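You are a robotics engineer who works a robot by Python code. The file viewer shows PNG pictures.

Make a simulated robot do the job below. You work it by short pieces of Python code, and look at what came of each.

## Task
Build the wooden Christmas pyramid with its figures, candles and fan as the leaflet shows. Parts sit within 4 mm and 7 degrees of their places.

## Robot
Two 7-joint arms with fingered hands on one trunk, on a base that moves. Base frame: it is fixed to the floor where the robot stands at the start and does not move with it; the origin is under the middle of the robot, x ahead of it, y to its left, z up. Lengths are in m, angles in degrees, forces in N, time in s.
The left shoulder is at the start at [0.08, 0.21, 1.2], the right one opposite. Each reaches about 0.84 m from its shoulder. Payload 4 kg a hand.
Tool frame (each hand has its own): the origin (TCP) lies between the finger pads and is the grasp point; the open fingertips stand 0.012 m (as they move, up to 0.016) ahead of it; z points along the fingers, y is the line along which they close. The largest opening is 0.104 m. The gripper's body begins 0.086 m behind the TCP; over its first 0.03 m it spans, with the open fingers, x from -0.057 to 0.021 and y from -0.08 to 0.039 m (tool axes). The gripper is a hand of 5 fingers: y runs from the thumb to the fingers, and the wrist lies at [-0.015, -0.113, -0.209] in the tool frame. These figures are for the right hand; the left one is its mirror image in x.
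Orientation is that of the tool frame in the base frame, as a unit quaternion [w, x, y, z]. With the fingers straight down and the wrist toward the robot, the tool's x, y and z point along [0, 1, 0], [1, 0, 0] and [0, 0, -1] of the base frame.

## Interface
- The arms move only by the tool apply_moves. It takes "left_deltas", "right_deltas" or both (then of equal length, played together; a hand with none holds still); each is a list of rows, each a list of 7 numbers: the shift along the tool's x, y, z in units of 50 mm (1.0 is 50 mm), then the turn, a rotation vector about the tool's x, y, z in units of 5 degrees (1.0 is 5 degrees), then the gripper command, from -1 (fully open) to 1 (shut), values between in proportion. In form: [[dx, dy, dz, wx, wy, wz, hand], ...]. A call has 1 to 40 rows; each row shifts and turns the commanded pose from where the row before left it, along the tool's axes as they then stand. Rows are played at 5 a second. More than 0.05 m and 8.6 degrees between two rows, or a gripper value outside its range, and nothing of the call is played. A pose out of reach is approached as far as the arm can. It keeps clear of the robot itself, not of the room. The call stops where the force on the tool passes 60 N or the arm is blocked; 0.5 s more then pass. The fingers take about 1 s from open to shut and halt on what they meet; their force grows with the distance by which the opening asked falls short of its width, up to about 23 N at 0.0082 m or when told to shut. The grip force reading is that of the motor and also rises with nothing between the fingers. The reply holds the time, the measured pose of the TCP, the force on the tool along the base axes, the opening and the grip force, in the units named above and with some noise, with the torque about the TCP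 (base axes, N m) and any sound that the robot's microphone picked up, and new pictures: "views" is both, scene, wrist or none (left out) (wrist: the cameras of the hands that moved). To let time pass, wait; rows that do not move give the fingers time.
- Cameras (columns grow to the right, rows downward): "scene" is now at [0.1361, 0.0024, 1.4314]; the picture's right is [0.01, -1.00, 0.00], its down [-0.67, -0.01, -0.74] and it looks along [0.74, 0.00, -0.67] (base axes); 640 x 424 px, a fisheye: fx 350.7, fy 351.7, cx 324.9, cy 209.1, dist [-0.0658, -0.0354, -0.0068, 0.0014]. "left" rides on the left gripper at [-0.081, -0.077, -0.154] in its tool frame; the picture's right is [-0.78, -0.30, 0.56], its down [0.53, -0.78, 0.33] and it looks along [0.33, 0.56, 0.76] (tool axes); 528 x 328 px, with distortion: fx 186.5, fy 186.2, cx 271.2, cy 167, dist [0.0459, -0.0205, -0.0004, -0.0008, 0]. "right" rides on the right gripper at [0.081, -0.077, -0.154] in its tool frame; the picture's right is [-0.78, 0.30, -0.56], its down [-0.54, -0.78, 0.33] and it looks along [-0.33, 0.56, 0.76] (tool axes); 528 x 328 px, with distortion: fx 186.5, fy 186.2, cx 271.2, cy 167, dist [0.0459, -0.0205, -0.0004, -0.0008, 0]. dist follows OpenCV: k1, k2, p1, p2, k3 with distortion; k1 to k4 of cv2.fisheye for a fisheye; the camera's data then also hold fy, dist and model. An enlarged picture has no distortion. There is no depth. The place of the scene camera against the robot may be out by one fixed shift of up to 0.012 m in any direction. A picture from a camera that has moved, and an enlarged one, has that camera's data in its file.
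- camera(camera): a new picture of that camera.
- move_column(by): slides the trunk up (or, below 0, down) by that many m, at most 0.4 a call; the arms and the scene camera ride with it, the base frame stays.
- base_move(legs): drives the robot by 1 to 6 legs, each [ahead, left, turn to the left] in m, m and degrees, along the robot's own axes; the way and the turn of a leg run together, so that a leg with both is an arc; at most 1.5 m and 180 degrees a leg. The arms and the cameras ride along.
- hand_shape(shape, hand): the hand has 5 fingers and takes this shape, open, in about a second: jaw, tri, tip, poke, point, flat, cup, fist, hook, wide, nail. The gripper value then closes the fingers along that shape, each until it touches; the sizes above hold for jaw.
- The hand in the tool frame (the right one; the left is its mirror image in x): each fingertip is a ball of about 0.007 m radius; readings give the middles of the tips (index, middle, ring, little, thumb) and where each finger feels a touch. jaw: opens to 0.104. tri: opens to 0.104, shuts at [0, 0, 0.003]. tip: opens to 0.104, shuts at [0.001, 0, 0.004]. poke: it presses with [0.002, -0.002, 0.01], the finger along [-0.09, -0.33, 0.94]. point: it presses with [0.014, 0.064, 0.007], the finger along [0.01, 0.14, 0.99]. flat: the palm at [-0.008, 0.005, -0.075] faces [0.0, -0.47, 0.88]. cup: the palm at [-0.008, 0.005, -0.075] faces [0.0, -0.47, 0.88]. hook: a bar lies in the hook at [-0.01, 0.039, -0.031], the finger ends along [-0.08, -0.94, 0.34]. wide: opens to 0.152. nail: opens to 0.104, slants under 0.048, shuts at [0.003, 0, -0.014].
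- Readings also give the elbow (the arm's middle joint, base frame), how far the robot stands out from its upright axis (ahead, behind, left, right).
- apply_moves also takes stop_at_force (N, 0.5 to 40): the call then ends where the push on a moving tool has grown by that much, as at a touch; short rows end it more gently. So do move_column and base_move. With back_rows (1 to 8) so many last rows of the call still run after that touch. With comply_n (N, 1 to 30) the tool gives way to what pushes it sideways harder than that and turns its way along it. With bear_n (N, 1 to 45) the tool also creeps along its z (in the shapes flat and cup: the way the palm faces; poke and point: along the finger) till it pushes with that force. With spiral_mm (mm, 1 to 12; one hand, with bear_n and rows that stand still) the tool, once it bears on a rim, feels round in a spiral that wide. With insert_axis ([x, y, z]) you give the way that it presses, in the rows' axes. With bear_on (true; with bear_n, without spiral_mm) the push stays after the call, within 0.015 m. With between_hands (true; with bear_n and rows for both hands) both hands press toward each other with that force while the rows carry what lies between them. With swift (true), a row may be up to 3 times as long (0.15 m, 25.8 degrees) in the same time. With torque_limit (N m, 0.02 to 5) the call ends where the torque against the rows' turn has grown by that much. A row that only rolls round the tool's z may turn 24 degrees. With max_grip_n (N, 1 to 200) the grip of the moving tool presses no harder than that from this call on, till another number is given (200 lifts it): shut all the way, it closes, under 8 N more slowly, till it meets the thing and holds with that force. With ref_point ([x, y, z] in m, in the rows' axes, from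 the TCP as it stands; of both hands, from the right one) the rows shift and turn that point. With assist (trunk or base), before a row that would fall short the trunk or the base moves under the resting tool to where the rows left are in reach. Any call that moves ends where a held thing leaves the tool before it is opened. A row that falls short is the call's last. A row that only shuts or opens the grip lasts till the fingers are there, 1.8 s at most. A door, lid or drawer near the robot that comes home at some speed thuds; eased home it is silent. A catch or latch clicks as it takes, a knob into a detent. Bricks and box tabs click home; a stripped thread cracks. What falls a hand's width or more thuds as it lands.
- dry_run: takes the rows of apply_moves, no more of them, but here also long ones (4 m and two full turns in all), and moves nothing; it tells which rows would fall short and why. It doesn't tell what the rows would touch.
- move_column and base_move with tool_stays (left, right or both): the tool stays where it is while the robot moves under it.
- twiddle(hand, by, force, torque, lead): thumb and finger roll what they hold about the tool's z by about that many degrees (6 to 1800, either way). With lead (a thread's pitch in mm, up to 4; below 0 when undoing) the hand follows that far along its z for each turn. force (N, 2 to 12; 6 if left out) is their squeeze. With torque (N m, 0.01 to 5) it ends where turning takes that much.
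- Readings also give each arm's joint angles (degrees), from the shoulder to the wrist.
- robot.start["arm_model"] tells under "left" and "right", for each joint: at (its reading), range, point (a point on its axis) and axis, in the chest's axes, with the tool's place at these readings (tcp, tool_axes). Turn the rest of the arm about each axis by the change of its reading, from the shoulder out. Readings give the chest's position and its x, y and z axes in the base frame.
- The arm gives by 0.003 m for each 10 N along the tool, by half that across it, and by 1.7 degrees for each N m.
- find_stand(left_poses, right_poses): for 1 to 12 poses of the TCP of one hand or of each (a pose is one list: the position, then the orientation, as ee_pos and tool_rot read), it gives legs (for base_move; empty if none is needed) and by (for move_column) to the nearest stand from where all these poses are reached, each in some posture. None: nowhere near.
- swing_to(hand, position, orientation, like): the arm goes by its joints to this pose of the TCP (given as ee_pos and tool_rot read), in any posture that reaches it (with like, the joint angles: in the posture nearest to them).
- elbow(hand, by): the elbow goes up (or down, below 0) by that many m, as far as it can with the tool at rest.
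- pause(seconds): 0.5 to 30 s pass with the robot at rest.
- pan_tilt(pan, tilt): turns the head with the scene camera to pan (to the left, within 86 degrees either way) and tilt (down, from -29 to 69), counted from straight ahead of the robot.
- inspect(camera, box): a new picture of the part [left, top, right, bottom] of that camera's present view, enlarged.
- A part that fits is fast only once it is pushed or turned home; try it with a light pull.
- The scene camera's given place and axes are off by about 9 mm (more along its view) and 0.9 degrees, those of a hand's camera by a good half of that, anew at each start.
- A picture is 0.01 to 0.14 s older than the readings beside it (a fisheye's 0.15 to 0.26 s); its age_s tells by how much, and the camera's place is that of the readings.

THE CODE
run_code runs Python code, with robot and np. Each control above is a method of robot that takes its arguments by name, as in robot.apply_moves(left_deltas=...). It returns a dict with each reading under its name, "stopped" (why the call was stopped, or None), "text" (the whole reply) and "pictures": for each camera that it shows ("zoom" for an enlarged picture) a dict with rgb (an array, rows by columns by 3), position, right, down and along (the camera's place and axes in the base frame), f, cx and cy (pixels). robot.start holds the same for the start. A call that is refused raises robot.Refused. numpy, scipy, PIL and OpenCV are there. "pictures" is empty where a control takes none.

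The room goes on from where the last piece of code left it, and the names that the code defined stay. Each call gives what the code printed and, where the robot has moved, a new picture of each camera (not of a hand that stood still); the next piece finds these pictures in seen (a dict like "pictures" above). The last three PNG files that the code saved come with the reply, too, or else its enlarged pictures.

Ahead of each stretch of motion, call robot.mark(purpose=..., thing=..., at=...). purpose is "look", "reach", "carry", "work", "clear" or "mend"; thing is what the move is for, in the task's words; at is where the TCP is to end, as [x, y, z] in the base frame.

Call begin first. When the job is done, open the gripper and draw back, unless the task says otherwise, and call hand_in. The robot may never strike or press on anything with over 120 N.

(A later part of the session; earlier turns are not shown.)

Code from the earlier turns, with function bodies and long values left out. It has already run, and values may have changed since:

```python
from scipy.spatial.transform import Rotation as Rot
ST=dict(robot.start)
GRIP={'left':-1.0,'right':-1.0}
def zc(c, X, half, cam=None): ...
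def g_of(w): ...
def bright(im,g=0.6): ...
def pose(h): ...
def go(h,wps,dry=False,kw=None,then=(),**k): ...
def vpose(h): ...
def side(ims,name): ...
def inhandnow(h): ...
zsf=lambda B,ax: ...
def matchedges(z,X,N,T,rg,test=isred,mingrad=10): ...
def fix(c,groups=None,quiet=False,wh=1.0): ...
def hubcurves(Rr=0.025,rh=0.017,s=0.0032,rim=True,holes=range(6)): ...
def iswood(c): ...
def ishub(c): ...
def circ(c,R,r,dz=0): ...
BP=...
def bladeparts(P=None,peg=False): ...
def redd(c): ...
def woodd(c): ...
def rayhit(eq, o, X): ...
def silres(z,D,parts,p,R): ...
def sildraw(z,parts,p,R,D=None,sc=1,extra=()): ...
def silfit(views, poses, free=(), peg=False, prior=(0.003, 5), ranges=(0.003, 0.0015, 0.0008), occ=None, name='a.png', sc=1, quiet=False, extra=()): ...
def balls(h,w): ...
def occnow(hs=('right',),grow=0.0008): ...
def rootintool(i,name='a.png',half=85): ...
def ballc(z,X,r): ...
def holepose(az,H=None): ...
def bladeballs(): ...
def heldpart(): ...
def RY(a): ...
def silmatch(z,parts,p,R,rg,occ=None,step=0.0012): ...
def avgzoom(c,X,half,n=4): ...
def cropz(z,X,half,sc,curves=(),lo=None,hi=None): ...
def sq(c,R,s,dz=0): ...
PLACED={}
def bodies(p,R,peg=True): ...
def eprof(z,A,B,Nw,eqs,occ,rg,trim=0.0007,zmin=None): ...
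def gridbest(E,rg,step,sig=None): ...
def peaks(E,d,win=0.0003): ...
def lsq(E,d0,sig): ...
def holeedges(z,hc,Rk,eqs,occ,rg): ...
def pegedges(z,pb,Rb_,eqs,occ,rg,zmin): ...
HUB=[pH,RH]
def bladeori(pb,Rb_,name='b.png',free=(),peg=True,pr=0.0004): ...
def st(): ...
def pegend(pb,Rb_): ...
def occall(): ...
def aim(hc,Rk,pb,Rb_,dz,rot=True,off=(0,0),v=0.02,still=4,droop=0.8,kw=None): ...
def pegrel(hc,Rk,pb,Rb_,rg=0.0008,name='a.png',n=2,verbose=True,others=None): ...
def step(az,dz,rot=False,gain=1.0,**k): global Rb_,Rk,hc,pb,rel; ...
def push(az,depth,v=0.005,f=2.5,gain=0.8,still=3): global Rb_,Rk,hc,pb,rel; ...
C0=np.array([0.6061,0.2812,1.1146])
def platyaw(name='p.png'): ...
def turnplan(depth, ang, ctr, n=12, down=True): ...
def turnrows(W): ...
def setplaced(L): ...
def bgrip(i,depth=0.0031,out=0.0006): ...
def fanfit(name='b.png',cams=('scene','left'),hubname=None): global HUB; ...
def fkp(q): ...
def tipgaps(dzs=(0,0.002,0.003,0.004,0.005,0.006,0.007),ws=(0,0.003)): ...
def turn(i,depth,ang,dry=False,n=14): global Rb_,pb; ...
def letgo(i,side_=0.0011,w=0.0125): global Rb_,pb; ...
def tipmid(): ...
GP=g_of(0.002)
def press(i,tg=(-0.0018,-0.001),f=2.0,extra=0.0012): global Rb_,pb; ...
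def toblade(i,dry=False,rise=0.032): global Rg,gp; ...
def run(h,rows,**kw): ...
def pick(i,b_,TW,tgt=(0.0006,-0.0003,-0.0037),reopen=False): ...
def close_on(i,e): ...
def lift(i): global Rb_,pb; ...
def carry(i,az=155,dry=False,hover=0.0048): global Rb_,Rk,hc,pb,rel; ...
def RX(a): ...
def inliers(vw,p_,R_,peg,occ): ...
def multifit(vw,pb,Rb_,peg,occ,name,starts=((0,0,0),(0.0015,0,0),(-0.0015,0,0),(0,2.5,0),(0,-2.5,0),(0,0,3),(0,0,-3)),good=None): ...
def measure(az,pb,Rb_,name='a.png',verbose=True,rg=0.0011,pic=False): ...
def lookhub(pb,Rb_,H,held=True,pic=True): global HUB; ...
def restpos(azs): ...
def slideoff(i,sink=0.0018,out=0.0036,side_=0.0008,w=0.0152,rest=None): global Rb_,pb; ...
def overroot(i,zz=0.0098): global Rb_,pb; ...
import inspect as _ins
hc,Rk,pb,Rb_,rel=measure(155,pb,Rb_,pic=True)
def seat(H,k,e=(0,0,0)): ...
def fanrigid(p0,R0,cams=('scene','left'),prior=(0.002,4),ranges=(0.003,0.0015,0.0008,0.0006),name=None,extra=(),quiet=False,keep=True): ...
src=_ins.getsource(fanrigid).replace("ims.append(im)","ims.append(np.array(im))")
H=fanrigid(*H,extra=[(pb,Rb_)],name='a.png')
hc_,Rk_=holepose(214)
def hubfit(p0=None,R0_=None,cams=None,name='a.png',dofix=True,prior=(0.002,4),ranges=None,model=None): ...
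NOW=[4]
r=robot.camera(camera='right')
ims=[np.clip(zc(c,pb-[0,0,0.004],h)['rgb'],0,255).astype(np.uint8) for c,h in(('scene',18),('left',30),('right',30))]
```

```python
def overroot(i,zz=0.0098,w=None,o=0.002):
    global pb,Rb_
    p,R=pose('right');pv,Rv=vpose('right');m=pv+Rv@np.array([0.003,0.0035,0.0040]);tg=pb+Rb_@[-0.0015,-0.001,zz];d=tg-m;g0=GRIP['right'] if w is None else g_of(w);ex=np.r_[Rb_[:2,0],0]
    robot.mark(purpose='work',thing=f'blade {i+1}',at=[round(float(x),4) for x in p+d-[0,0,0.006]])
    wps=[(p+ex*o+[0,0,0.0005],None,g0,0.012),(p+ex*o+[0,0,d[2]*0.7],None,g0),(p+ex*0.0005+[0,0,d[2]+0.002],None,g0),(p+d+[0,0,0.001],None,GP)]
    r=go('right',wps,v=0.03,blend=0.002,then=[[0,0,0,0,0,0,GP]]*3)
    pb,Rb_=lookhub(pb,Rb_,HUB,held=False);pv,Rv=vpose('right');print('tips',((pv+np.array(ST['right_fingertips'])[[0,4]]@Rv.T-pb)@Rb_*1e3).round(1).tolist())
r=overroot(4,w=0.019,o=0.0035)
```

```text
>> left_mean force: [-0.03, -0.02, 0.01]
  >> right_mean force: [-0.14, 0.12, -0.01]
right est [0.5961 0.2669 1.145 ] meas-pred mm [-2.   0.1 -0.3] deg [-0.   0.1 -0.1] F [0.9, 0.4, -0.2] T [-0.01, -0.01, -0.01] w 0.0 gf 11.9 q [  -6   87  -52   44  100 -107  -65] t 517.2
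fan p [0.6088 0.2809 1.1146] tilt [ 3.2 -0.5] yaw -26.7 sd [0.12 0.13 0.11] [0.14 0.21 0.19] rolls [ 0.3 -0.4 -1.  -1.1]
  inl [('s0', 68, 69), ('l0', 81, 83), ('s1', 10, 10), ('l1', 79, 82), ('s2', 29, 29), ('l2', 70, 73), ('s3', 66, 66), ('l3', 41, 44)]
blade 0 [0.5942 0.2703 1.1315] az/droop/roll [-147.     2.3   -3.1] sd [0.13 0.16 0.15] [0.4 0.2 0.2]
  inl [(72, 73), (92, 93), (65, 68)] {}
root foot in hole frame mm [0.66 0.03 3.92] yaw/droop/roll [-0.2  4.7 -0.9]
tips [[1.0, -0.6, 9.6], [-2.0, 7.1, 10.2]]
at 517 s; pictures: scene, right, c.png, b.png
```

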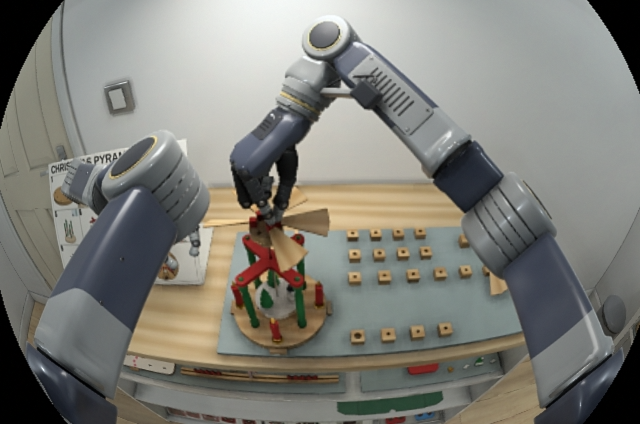

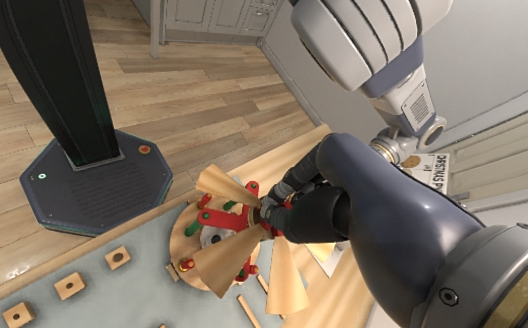

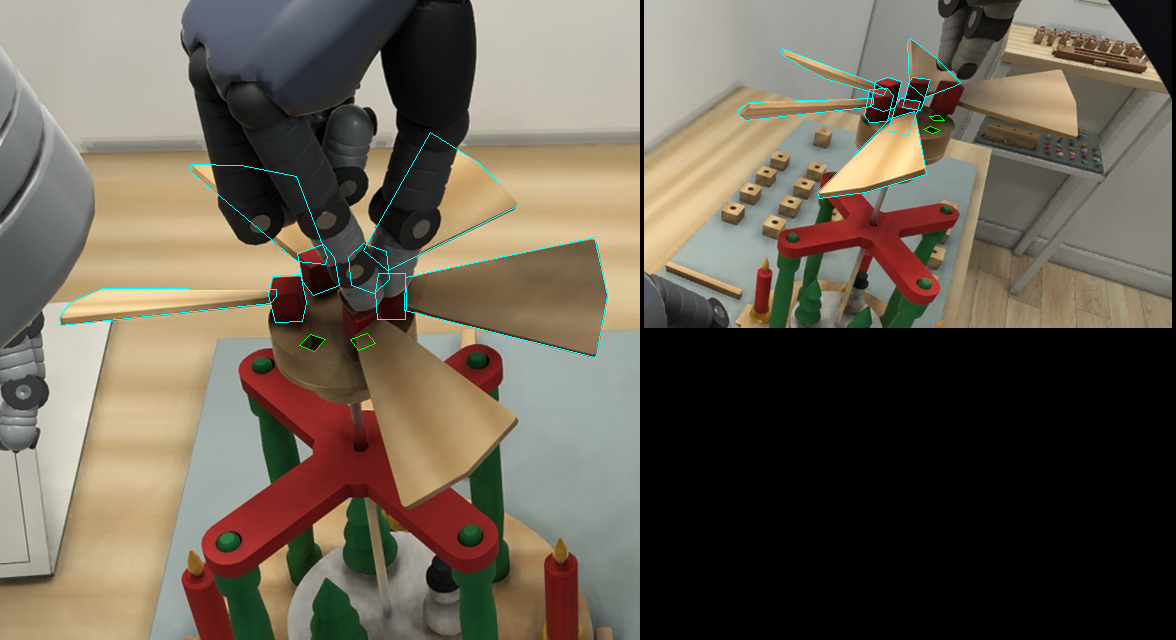

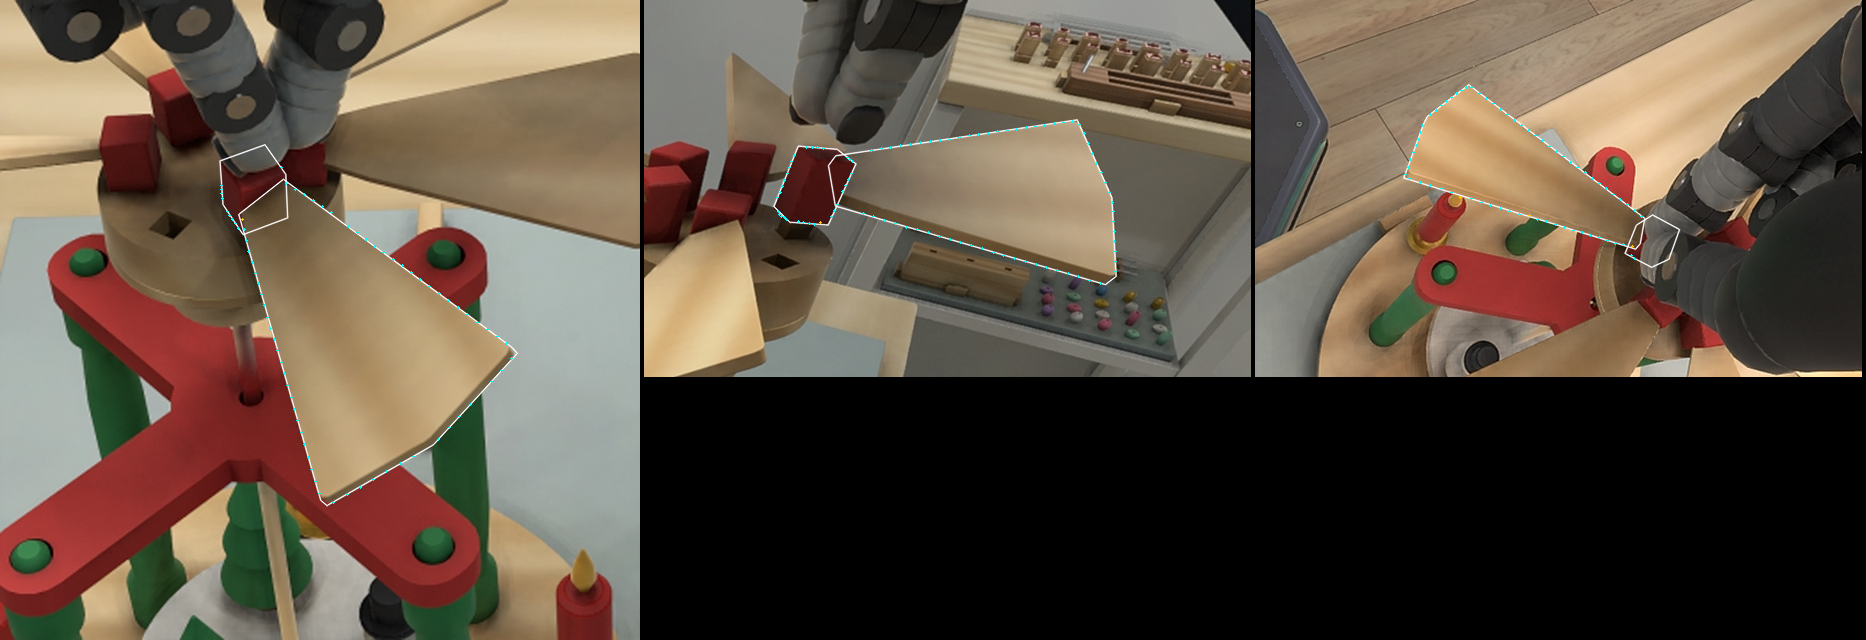

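```python
r=press(4,tg=(-0.0008,-0.0028))
```

```text
tips [[1.0, -0.6, 9.6], [-2.0, 7.1, 10.2]]
proud 3.3 [ 0.2728  2.9475 -1.6434] [ 1.3659  4.3388 -7.0982]
  >> left_mean force: [-0.03, 0.14, 0.03]
  >> right_mean force: [-0.39, -0.1, -0.11]
right est [0.598  0.2711 1.1382] meas-pred mm [ 1.3 -0.4  0.9] deg [-0.1 -0.   0. ] F [0.0, -0.1, 0.7] T [0.03, 0.03, 0.01] w 0.0 gf 12.4 q [  -7   87  -52   42   99 -106  -66] t 519.7
None
fan p [0.6081 0.2802 1.1146] tilt [ 3.  -0.9] yaw -26.7 sd [0.12 0.14 0.12] [0.15 0.22 0.2 ] rolls [ 0.4 -1.1 -1.1  0.1]
  inl [('s0', 58, 59), ('l0', 77, 84), ('s1', 1, 3), ('l1', 76, 79), ('s2', 30, 30), ('l2', 68, 73), ('s3', 64, 66), ('l3', 33, 33)]
blade 0 [0.5942 0.2698 1.1283] az/droop/roll [-146.8    0.4   -3.6] sd [0.13 0.15 0.24] [0.4 0.3 0.2]
  inl [(72, 75), (67, 69), (73, 74)] {}
root foot in hole frame mm [0.25 0.23 0.83] yaw/droop/roll [-0.1  2.4 -1.2]
at 520 s; pictures: scene, right, c.png, b.png
```

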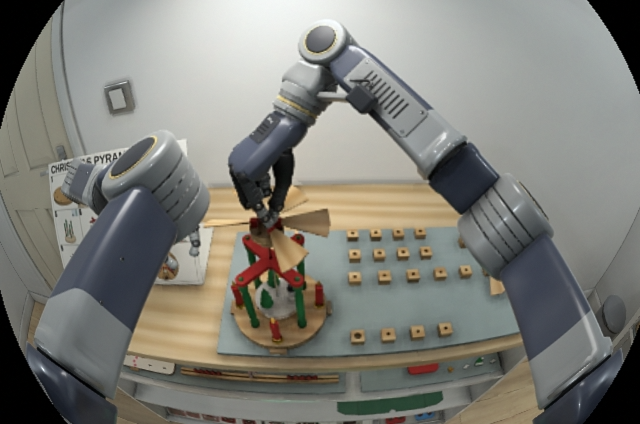

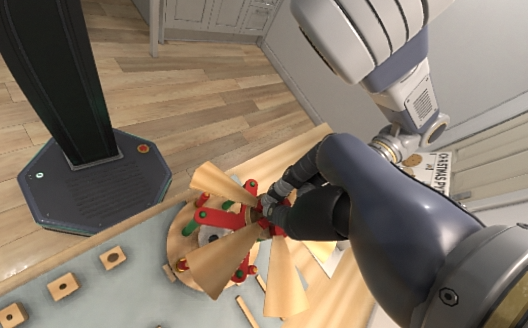

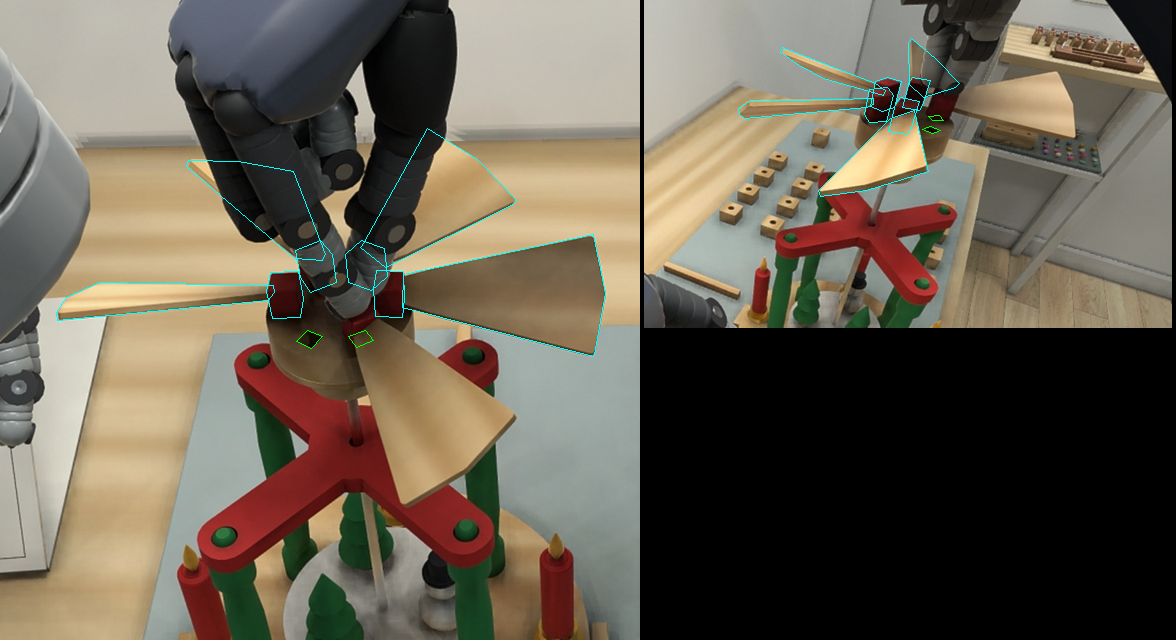

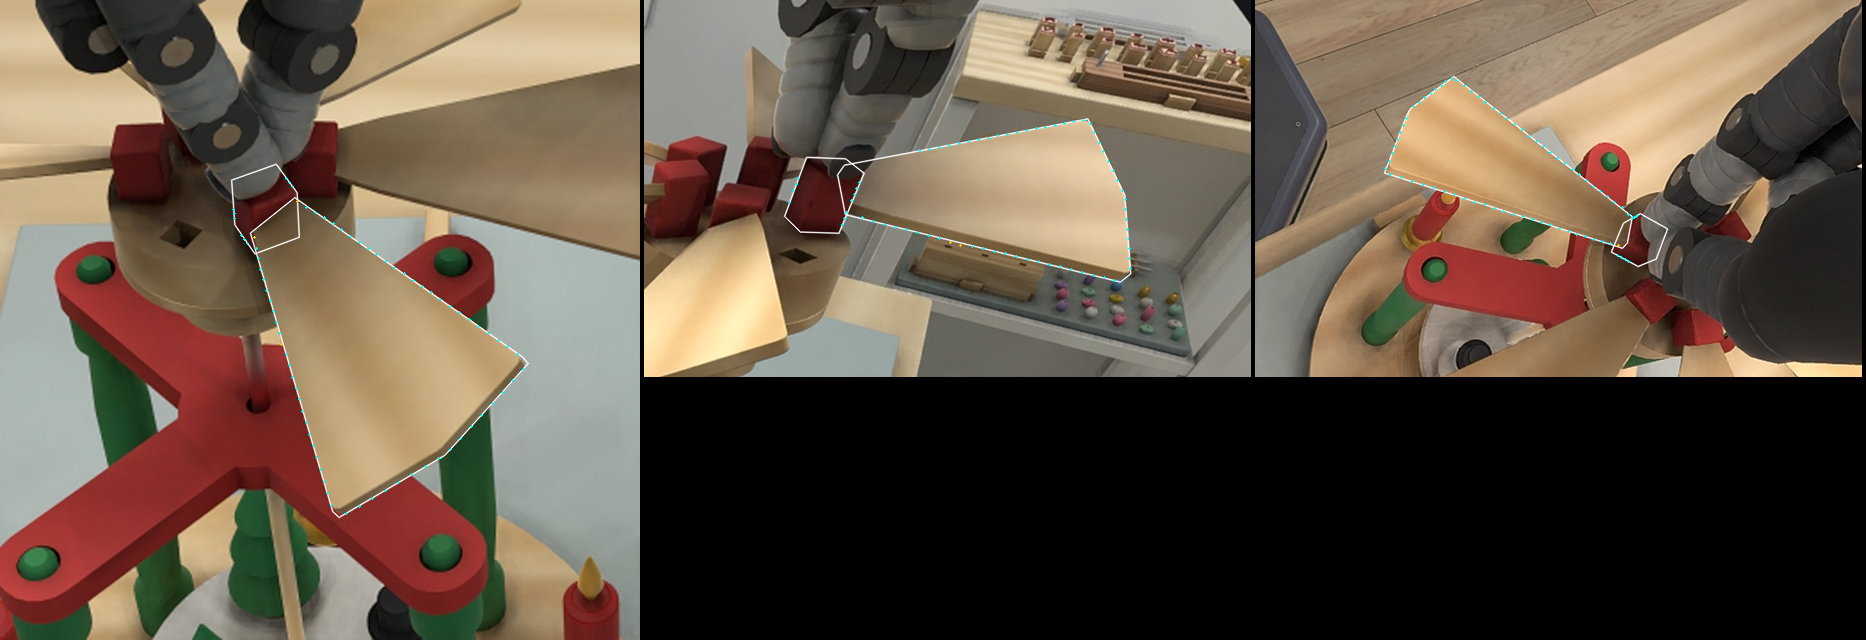

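```python
setplaced(list(PLACED.values())+[(pb,Rb_)])
print(toblade(5,dry=True))
```

```text
clear mm (row,ball): {'fan3r': (4, 1, 16), 'fan4r': (7, 1, 0), 'fan3h': (8, 1, 16), 'fan3m': (8, 1, 16), 'fan3l': (9, 1, 16), 'fan4h': (9, 1, 16), 'fan4l': (12, 1, 0), 'fan4m': (12, 1, 0), 'fan2r': (15, 1, 16), 'hub': (16, 1, 16), 'fan0r': (17, 1, 0), 'fan0h': (20, 1, 0), 'fan2l': (20, 1, 16), 'fan2m': (22, 1, 16), 'fan0m': (23, 1, 0), 'fan2h': (23, 1, 16), 'fan1r': (25, 1, 16), 'mat': (26, 18, 0), 'fan0l': (27, 1, 0)} q end [  36.   72.  -54.   24.   85.  -99. -107.]
every row is in reach
None
at 520 s; pictures: scene
```

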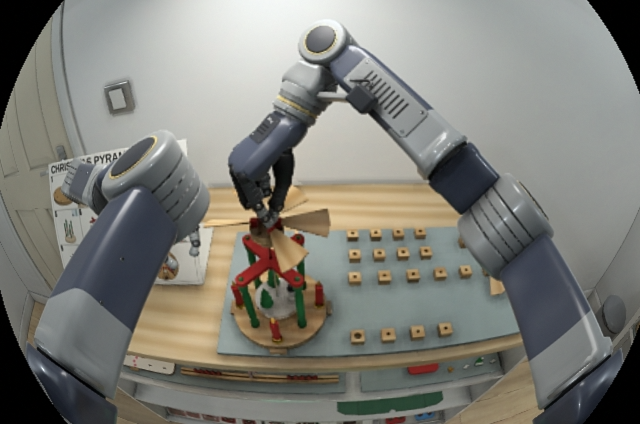

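```python
b_,TW=toblade(5)
fix('left',quiet=True);H=fanrigid(*HUB,name='b.png')
```

```text
clear mm (row,ball): {'fan3r': (4, 1, 16), 'fan4r': (7, 1, 0), 'fan3h': (8, 1, 16), 'fan3m': (8, 1, 16), 'fan3l': (9, 1, 16), 'fan4h': (9, 1, 16), 'fan4l': (12, 1, 0), 'fan4m': (12, 1, 0), 'fan2r': (15, 1, 16), 'hub': (16, 1, 16), 'fan0r': (17, 1, 0), 'fan0h': (20, 1, 0), 'fan2l': (20, 1, 16), 'fan2m': (22, 1, 16), 'fan0m': (23, 1, 0), 'fan2h': (23, 1, 16), 'fan1r': (25, 1, 16), 'mat': (26, 18, 0), 'fan0l': (27, 1, 0)} q end [  36.   72.  -54.   24.   85.  -99. -107.]
every row is in reach
  >> left_mean force: [-0.01, -0.07, 0.17]
  >> right_mean force: [-0.14, 0.01, 0.01]
right est [ 0.6918 -0.1605  0.9329] meas-pred mm [ 1.3 -1.3  1.1] deg [ 0.2 -0.1  0.2] F [0.5, 0.0, 0.7] T [-0.04, -0.01, 0.0] w 0.0237 gf 0.1 q [  37   72  -58   26   89  -98 -107] t 524.7
None
blade 0 [ 0.6906 -0.1598  0.9231] az/droop/roll [-177.1    2.6    0.5] sd [0.13 0.14 0.22] [0.5 0.3 0.2]
  inl [(84, 89), (84, 89)] {}
tips in blade frame mm [[-2.9, -19.0, 7.3], [-3.6, 17.0, 6.6]]
fan p [0.6082 0.2802 1.1145] tilt [ 3.  -0.9] yaw -26.6 sd [0.08 0.08 0.07] [0.12 0.14 0.13] rolls [ 0.3 -0.4 -1.   0.3 -0.9]
  inl [('s0', 91, 97), ('l0', 71, 76), ('s1', 90, 90), ('l1', 73, 79), ('s2', 86, 90), ('l2', 79, 79), ('s3', 75, 78), ('l3', 65, 65), ('s4', 80, 87), ('l4', 91, 99)]
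at 525 s; pictures: scene, right, a.png, b.png
```

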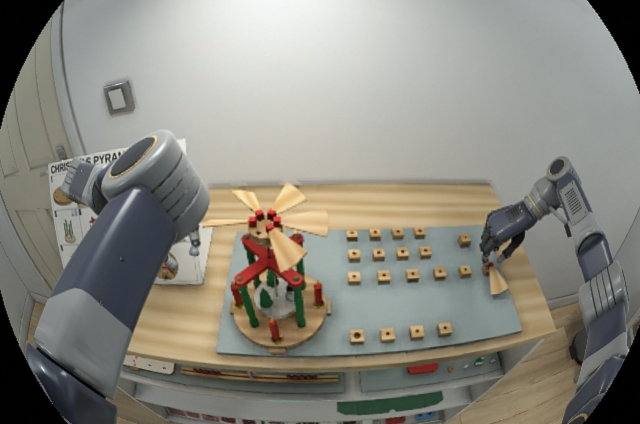

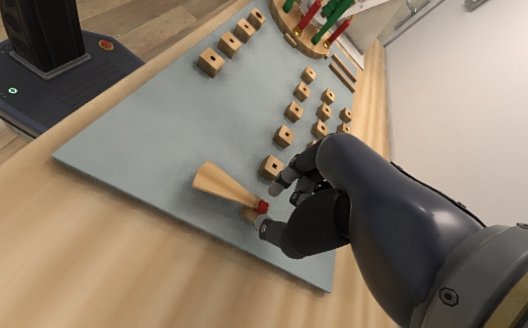

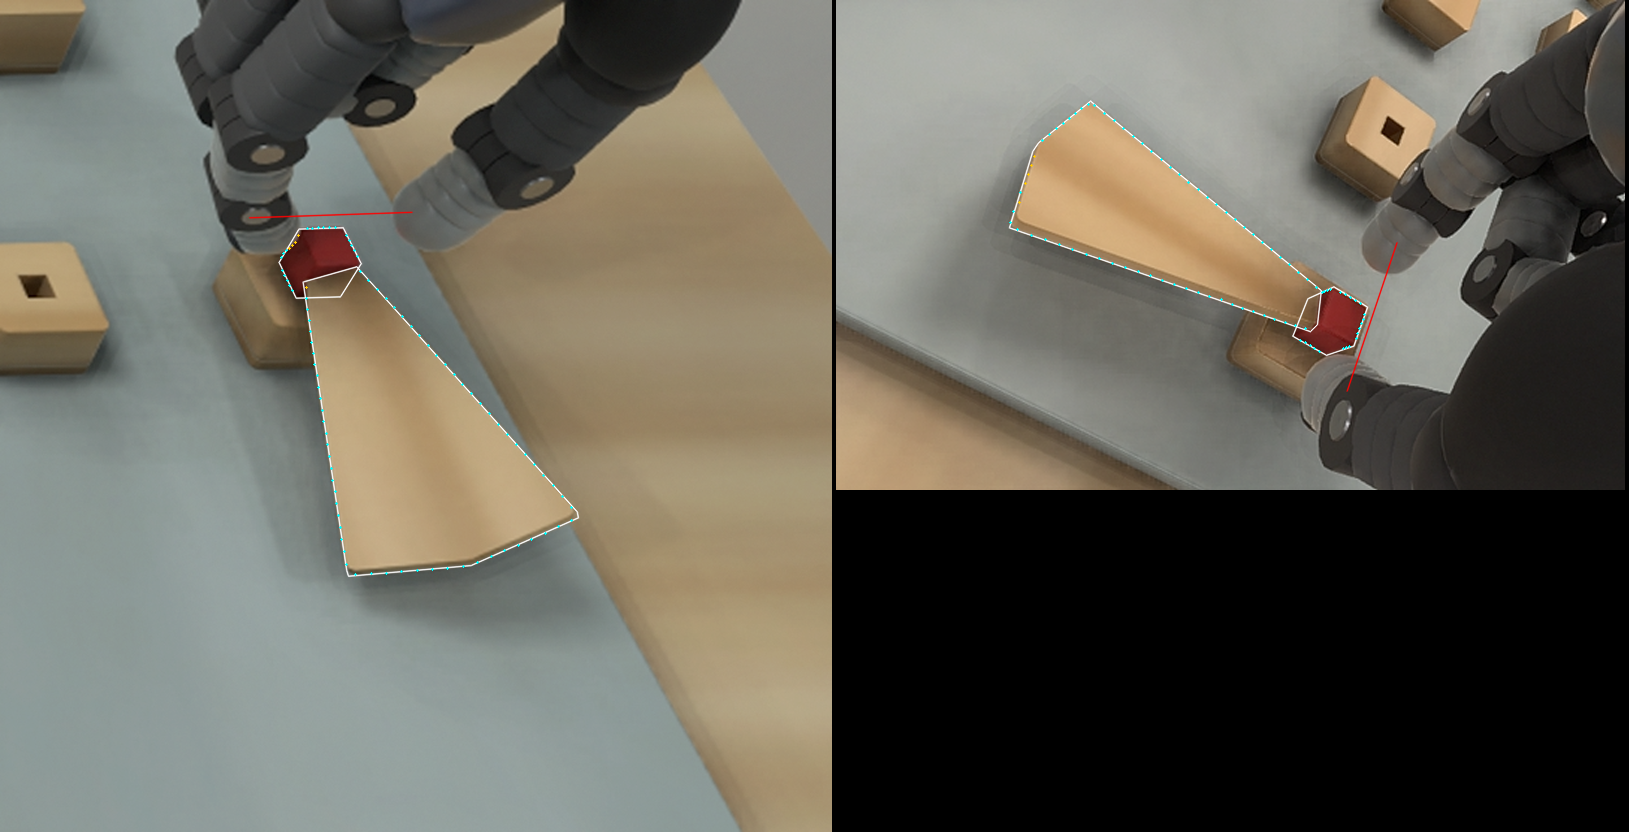

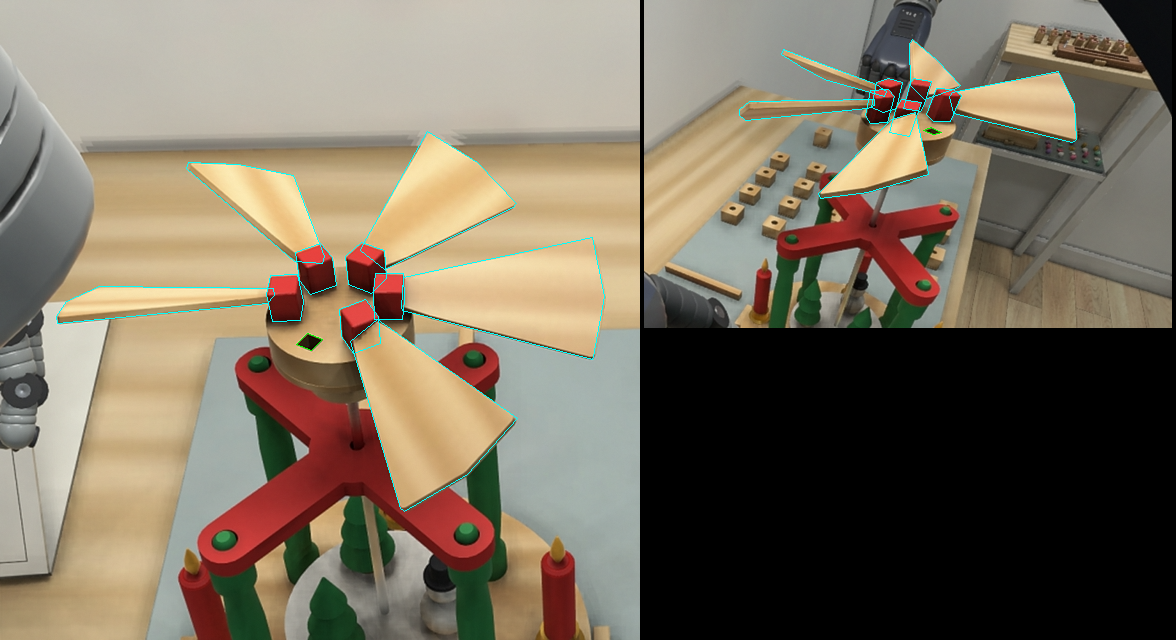

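```python
b2=pick(5,b_,TW,tgt=(0.0010,-0.0003,-0.0037))
print(b2 is not None)
```

```text
>> left_mean force: [0.12, 0.05, 0.19]
  >> right_mean force: [0.18, 0.32, 0.02]
right est [ 0.6887 -0.1612  0.9215] meas-pred mm [ 0.5  0.6 -1.4] deg [-0.3  0.  -0.2] F [-0.6, 0.4, -0.6] T [0.0, 0.0, -0.02] w 0.0141 gf 1.4 q [  38   71  -58   27   88  -97 -106] t 526.4
  touch [[0.0016, 0.0054, 0.0037], None, None, None, [0.0006, -0.005, 0.0008]] tips [[0.0012, 0.0102, 0.0028], [-0.0088, -0.0026, -0.0528], [-0.001, -0.0122, 0.0019]]
blade 0 [ 0.6908 -0.16    0.9228] az/droop/roll [-176.9    2.4   -0.7] sd [0.14 0.21 0.27] [0.5 0.3 0.3]
  inl [(69, 73), (72, 76)] {}
tips in blade frame mm [[2.1, -11.1, -4.1], [0.0, 11.3, -3.0]]
left to correct [ 0.4 -0.4 -0.2]
  >> left_mean force: [-0.06, -0.04, 0.26]
  >> right_mean force: [0.14, 0.3, 0.29]
right est [ 0.6888 -0.1611  0.9211] meas-pred mm [ 0.3  0.3 -1. ] deg [-0.2  0.  -0.1] F [1.0, 0.5, 0.0] T [0.02, 0.01, 0.0] w 0.0094 gf 11.6 q [  38   71  -58   27   88  -97 -106] t 528.3
  touch [[0.001, 0.0058, 0.0023], None, None, None, [-0.0003, -0.0042, 0.0019]] tips [[0.0017, 0.0097, 0.0037], [-0.0068, -0.0033, -0.0546], [0.0003, -0.01, 0.003]]
blade 0 [ 0.691  -0.1597  0.923 ] az/droop/roll [-175.9    2.1    0.1] sd [0.15 0.22 0.28] [0.5 0.3 0.3]
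  inl [(66, 68), (66, 69)] {}
tips in blade frame mm [[2.6, -10.3, -5.1], [1.6, 9.4, -4.4]]
True
at 528 s; pictures: scene, right, a.png
```

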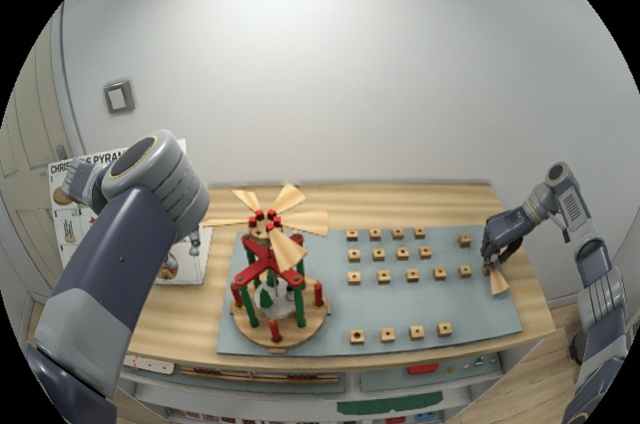

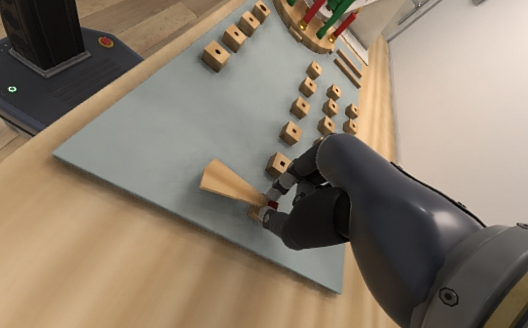

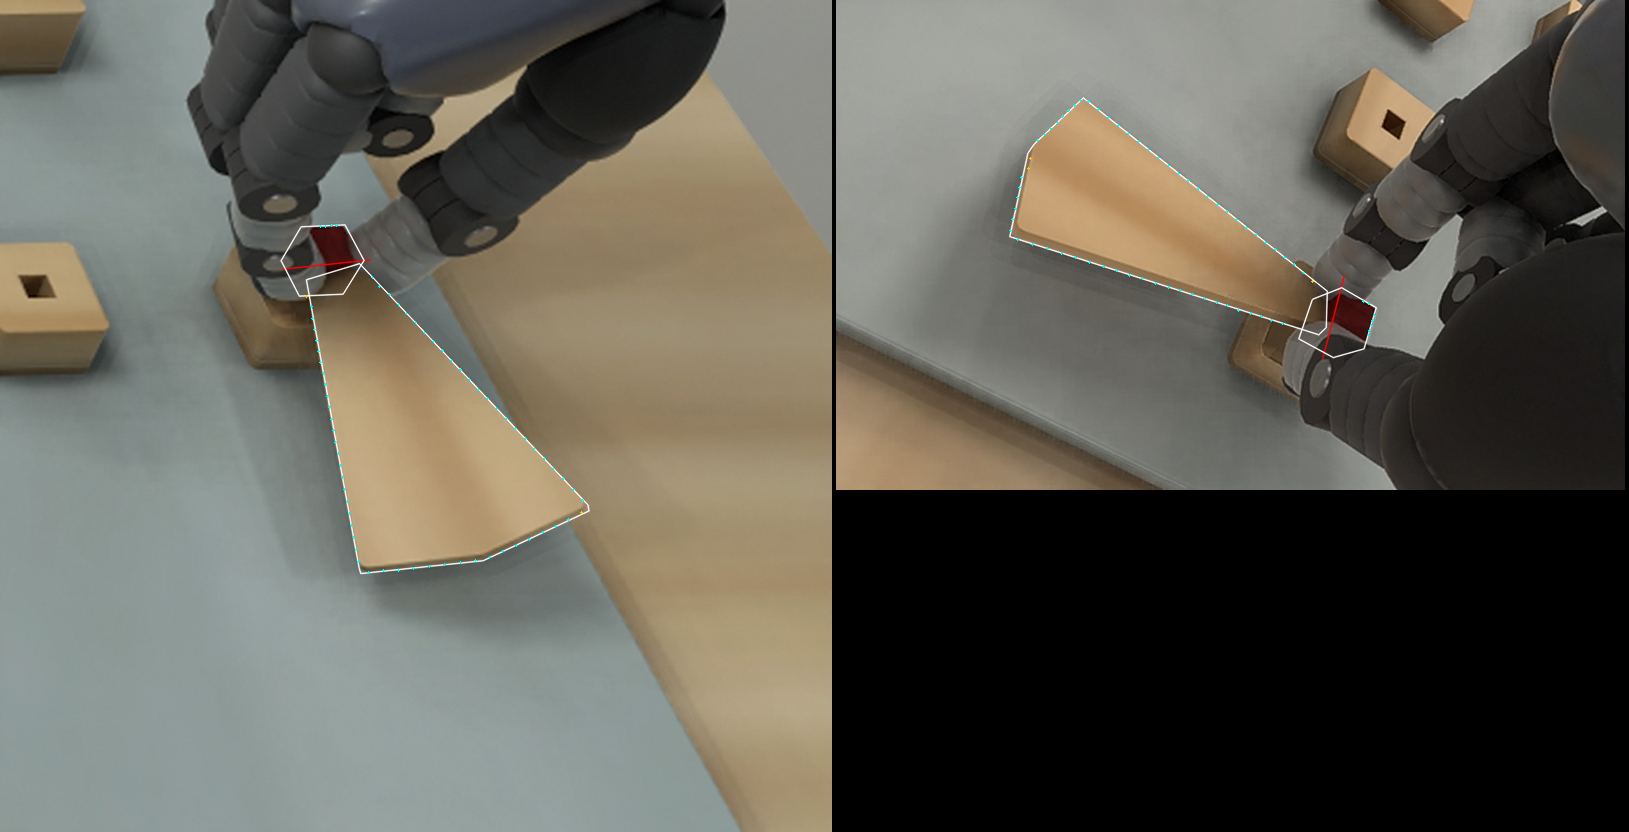

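```python
r=lift(5)
print(r['right_touch'])
exec(_ins.getsource(carry).replace("hover=0.0048):","hover=0.0048,off=(0,0)):").replace("tool_for(hc+Rk[:,2]*hover+","tool_for(hc+Rk@[off[0],off[1],hover]+"))
NOW[0]=5
print(carry(5,az=153,dry=True,hover=0.0055,off=(0.0004,0.0016)))
```

```text
>> left_mean force: [-0.19, 0.1, 0.2]
  >> right_mean force: [0.35, -0.02, -0.07]
right est [ 0.6885 -0.1605  0.9662] meas-pred mm [-0.7  1.3  0.1] deg [-0.1 -0.  -0.1] F [-0.4, 0.5, 0.0] T [-0.01, 0.01, -0.02] w 0.0086 gf 11.8 q [  40   73  -56   32   88 -101 -101] t 530.4
  touch [[0.0007, 0.0054, 0.0027], None, None, None, [0.0001, -0.0032, 0.002]] tips [[0.0017, 0.0097, 0.0037], [-0.008, -0.0021, -0.0594], [0.0003, -0.01, 0.003]]
right fix holes 8 res 0.16 edges None corr [ 0.8 -0.6 -0.1] [ 0.06  0.13 -0.14]
blade 0 [ 0.6898 -0.1595  0.9688] az/droop/roll [-175.5    2.7    0.4] sd [0.17 0.24 0.37] [0.6 0.5 0.3]
  inl [(55, 62), (66, 68)] {}
tips in blade frame [[2.5, -10.6, -5.3], [1.7, 9.2, -4.7]]
[[0.0007, 0.0054, 0.0027], None, None, None, [0.0001, -0.0032, 0.002]]
  clear mm (row,ball): {'fan4r': (5, 19, 16), 'hub': (5, 19, 45), 'fan0r': (6, 19, 0), 'fan0h': (6, 19, 0), 'fan4l': (9, 19, 16), 'fan4m': (9, 19, 16), 'fan0m': (10, 19, 0), 'fan4h': (11, 19, 16), 'fan0l': (14, 19, 0), 'fan3r': (18, 19, 16), 'fan1r': (19, 19, 0)} q end [  7.  84. -61.  80.  78. -80.   9.]
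every row is in reach
None
at 530 s; pictures: scene, right, a.png
```

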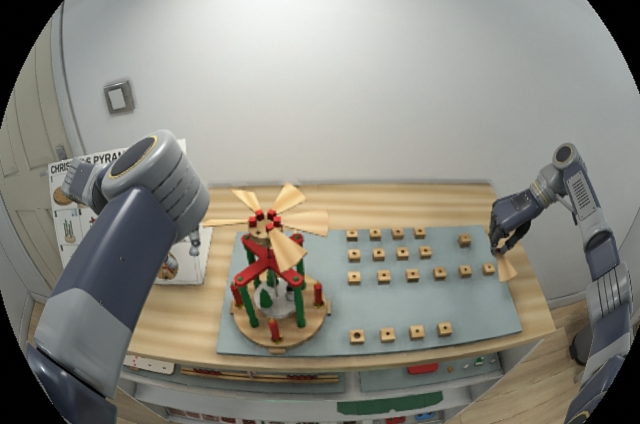

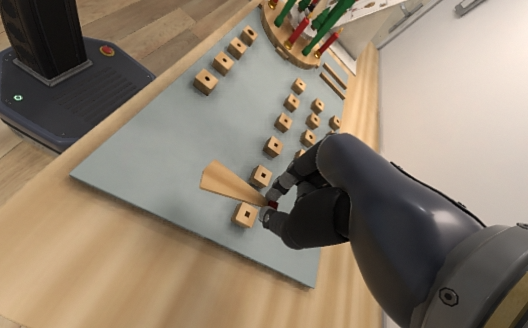

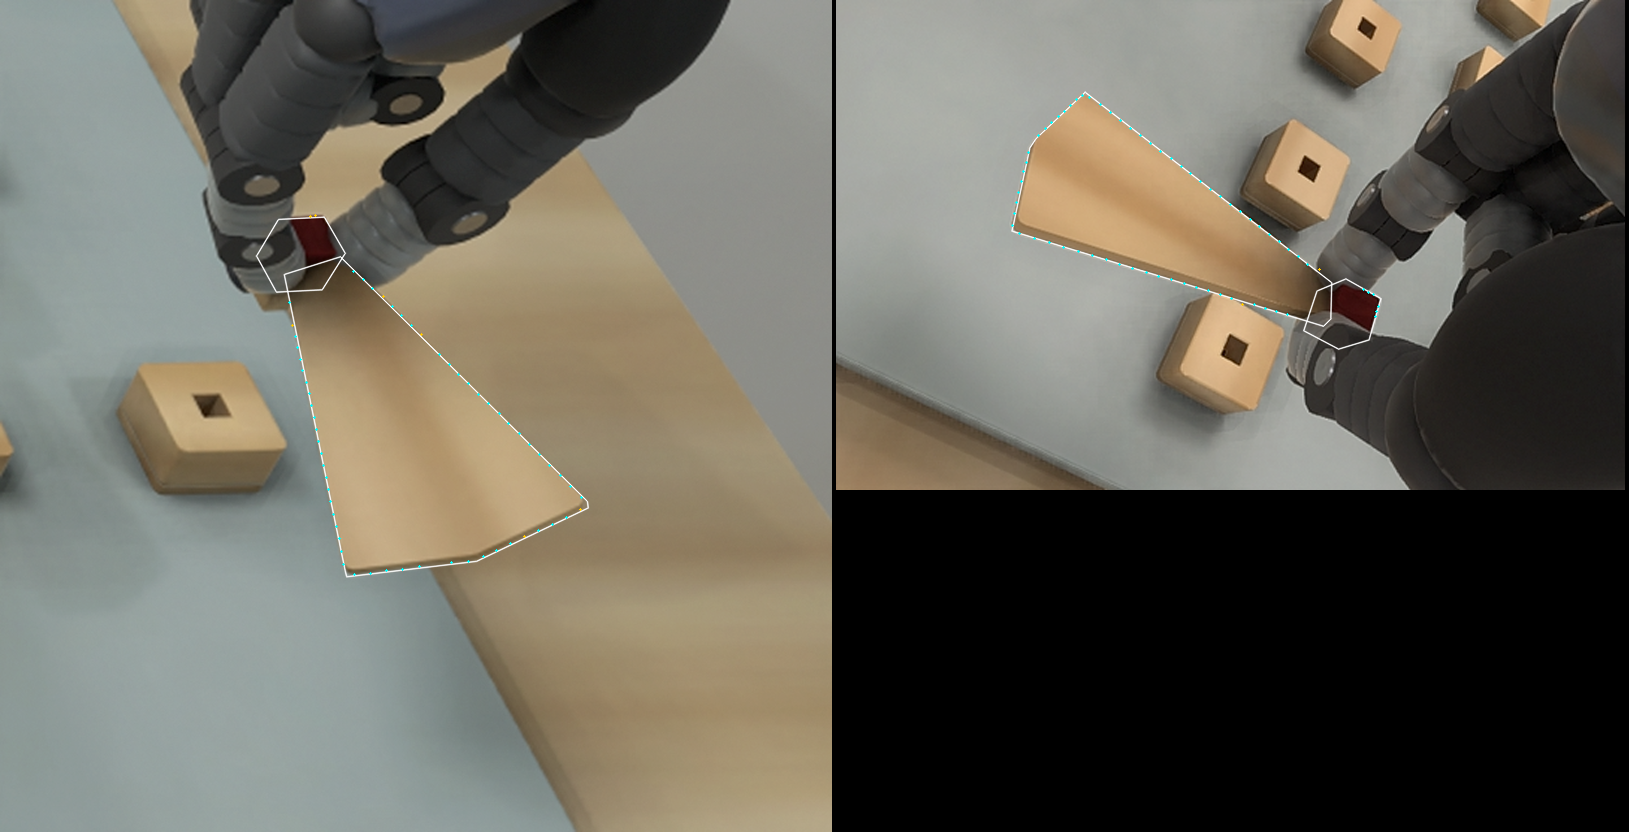

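```python
HELD=[True]
def hubfit(p0=None,R0_=None,cams=None,name='a.png',dofix=True,prior=(0.002,4),ranges=None,model=None):
    if dofix:
        for c in('scene','left'):fix(c,quiet=True)
    ex=[] if len(PLACED)==6 else [inhandnow('right') if HELD[0] else (pb,Rb_)]
    return fanrigid(np.array(p0),np.array(R0_),name=name,extra=ex,ranges=(0.004,0.002,0.001,0.0006))
r=carry(5,az=153,hover=0.0058,off=(0.0004,0.0016))
tipgaps()
```

```text
clear mm (row,ball): {'fan4r': (6, 19, 16), 'hub': (6, 19, 45), 'fan0r': (6, 19, 0), 'fan0h': (7, 19, 0), 'fan4l': (10, 19, 16), 'fan4m': (10, 19, 16), 'fan0m': (11, 19, 0), 'fan4h': (11, 19, 16), 'fan0l': (15, 19, 0), 'fan3r': (19, 19, 16), 'fan1r': (19, 19, 0)} q end [  7.  84. -61.  80.  78. -80.   9.]
every row is in reach
  >> left_mean force: [-0.35, 0.07, 0.03]
  >> right_mean force: [-0.02, 0.05, -0.13]
right est [0.5922 0.2868 1.1422] meas-pred mm [-0.8 -0.7  0. ] deg [ 0.4 -0.   0.1] F [-0.3, -0.9, 0.5] T [0.01, -0.03, 0.02] w 0.0088 gf 12.0 q [  8  84 -62  82  78 -80  10] t 535.8
  touch [[0.0008, 0.0055, 0.0031], None, None, None, [0.0009, -0.0035, 0.0022]] tips [[0.001, 0.0097, 0.004], [-0.0078, -0.0033, -0.0584], [0.001, -0.0091, 0.0018]]
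None
fan p [0.6083 0.2802 1.1145] tilt [ 3.1 -1. ] yaw -26.6 sd [0.12 0.13 0.1 ] [0.15 0.16 0.16] rolls [ 0.4 -0.  -0.8  0.4 -0.6]
  inl [('s0', 60, 60), ('l0', 75, 84), ('s1', 18, 18), ('l1', 75, 80), ('s2', 31, 33), ('l2', 70, 73), ('s3', 59, 63), ('l3', 3, 3), ('s4', 67, 70), ('l4', 7, 7)]
blade 0 [0.5945 0.2881 1.1444] az/droop/roll [150.8  -2.8   3.1] sd [0.14 0.21 0.13] [0.5 0.2 0.3]
  inl [(55, 65), (70, 90), (33, 72), (45, 49)] {}
  hole [ 0.13  0.01 -0.03] s+x:0.01 s-x:0.06 s+y:-0.07 l+x:0.13 l-y:0.01 l-x:-0.08 l+y:0.04 r+x:-0.12 r-y:0.08 r+y:0.08
  peg  [ 0.03 -0.02 -0.01] sb13:0.06 sb23:-0.05 sv22:0.01 lv33:0.06 lb23:-0.08 lb02:0.01 lv00:0.12 rb23:0.13
peg end in hole frame mm [0.52 0.37 6.46] sd [0.07 0.08 0.06] yaw/droop/roll [-2.5  0.4  2.5]
tips in blade frame [[1.9, -9.3, -4.3], [1.6, 9.6, -3.1]]
0 index [-0.4 11.7 11. ] gap [[5.9, 4.2, 3.4, 2.6, 1.9, 1.2, 0.5], [5.3, 3.5, 2.6, 1.7, 0.9, 0.1, -0.6]]
4 thumb [ -0.9 -12.7  13. ] gap [[8.2, 6.4, 5.6, 4.8, 4.0, 3.3, 2.6], [7.6, 5.8, 4.9, 4.0, 3.2, 2.4, 1.6]]
at 536 s; pictures: scene, right, c.png, b.png, a.png
```

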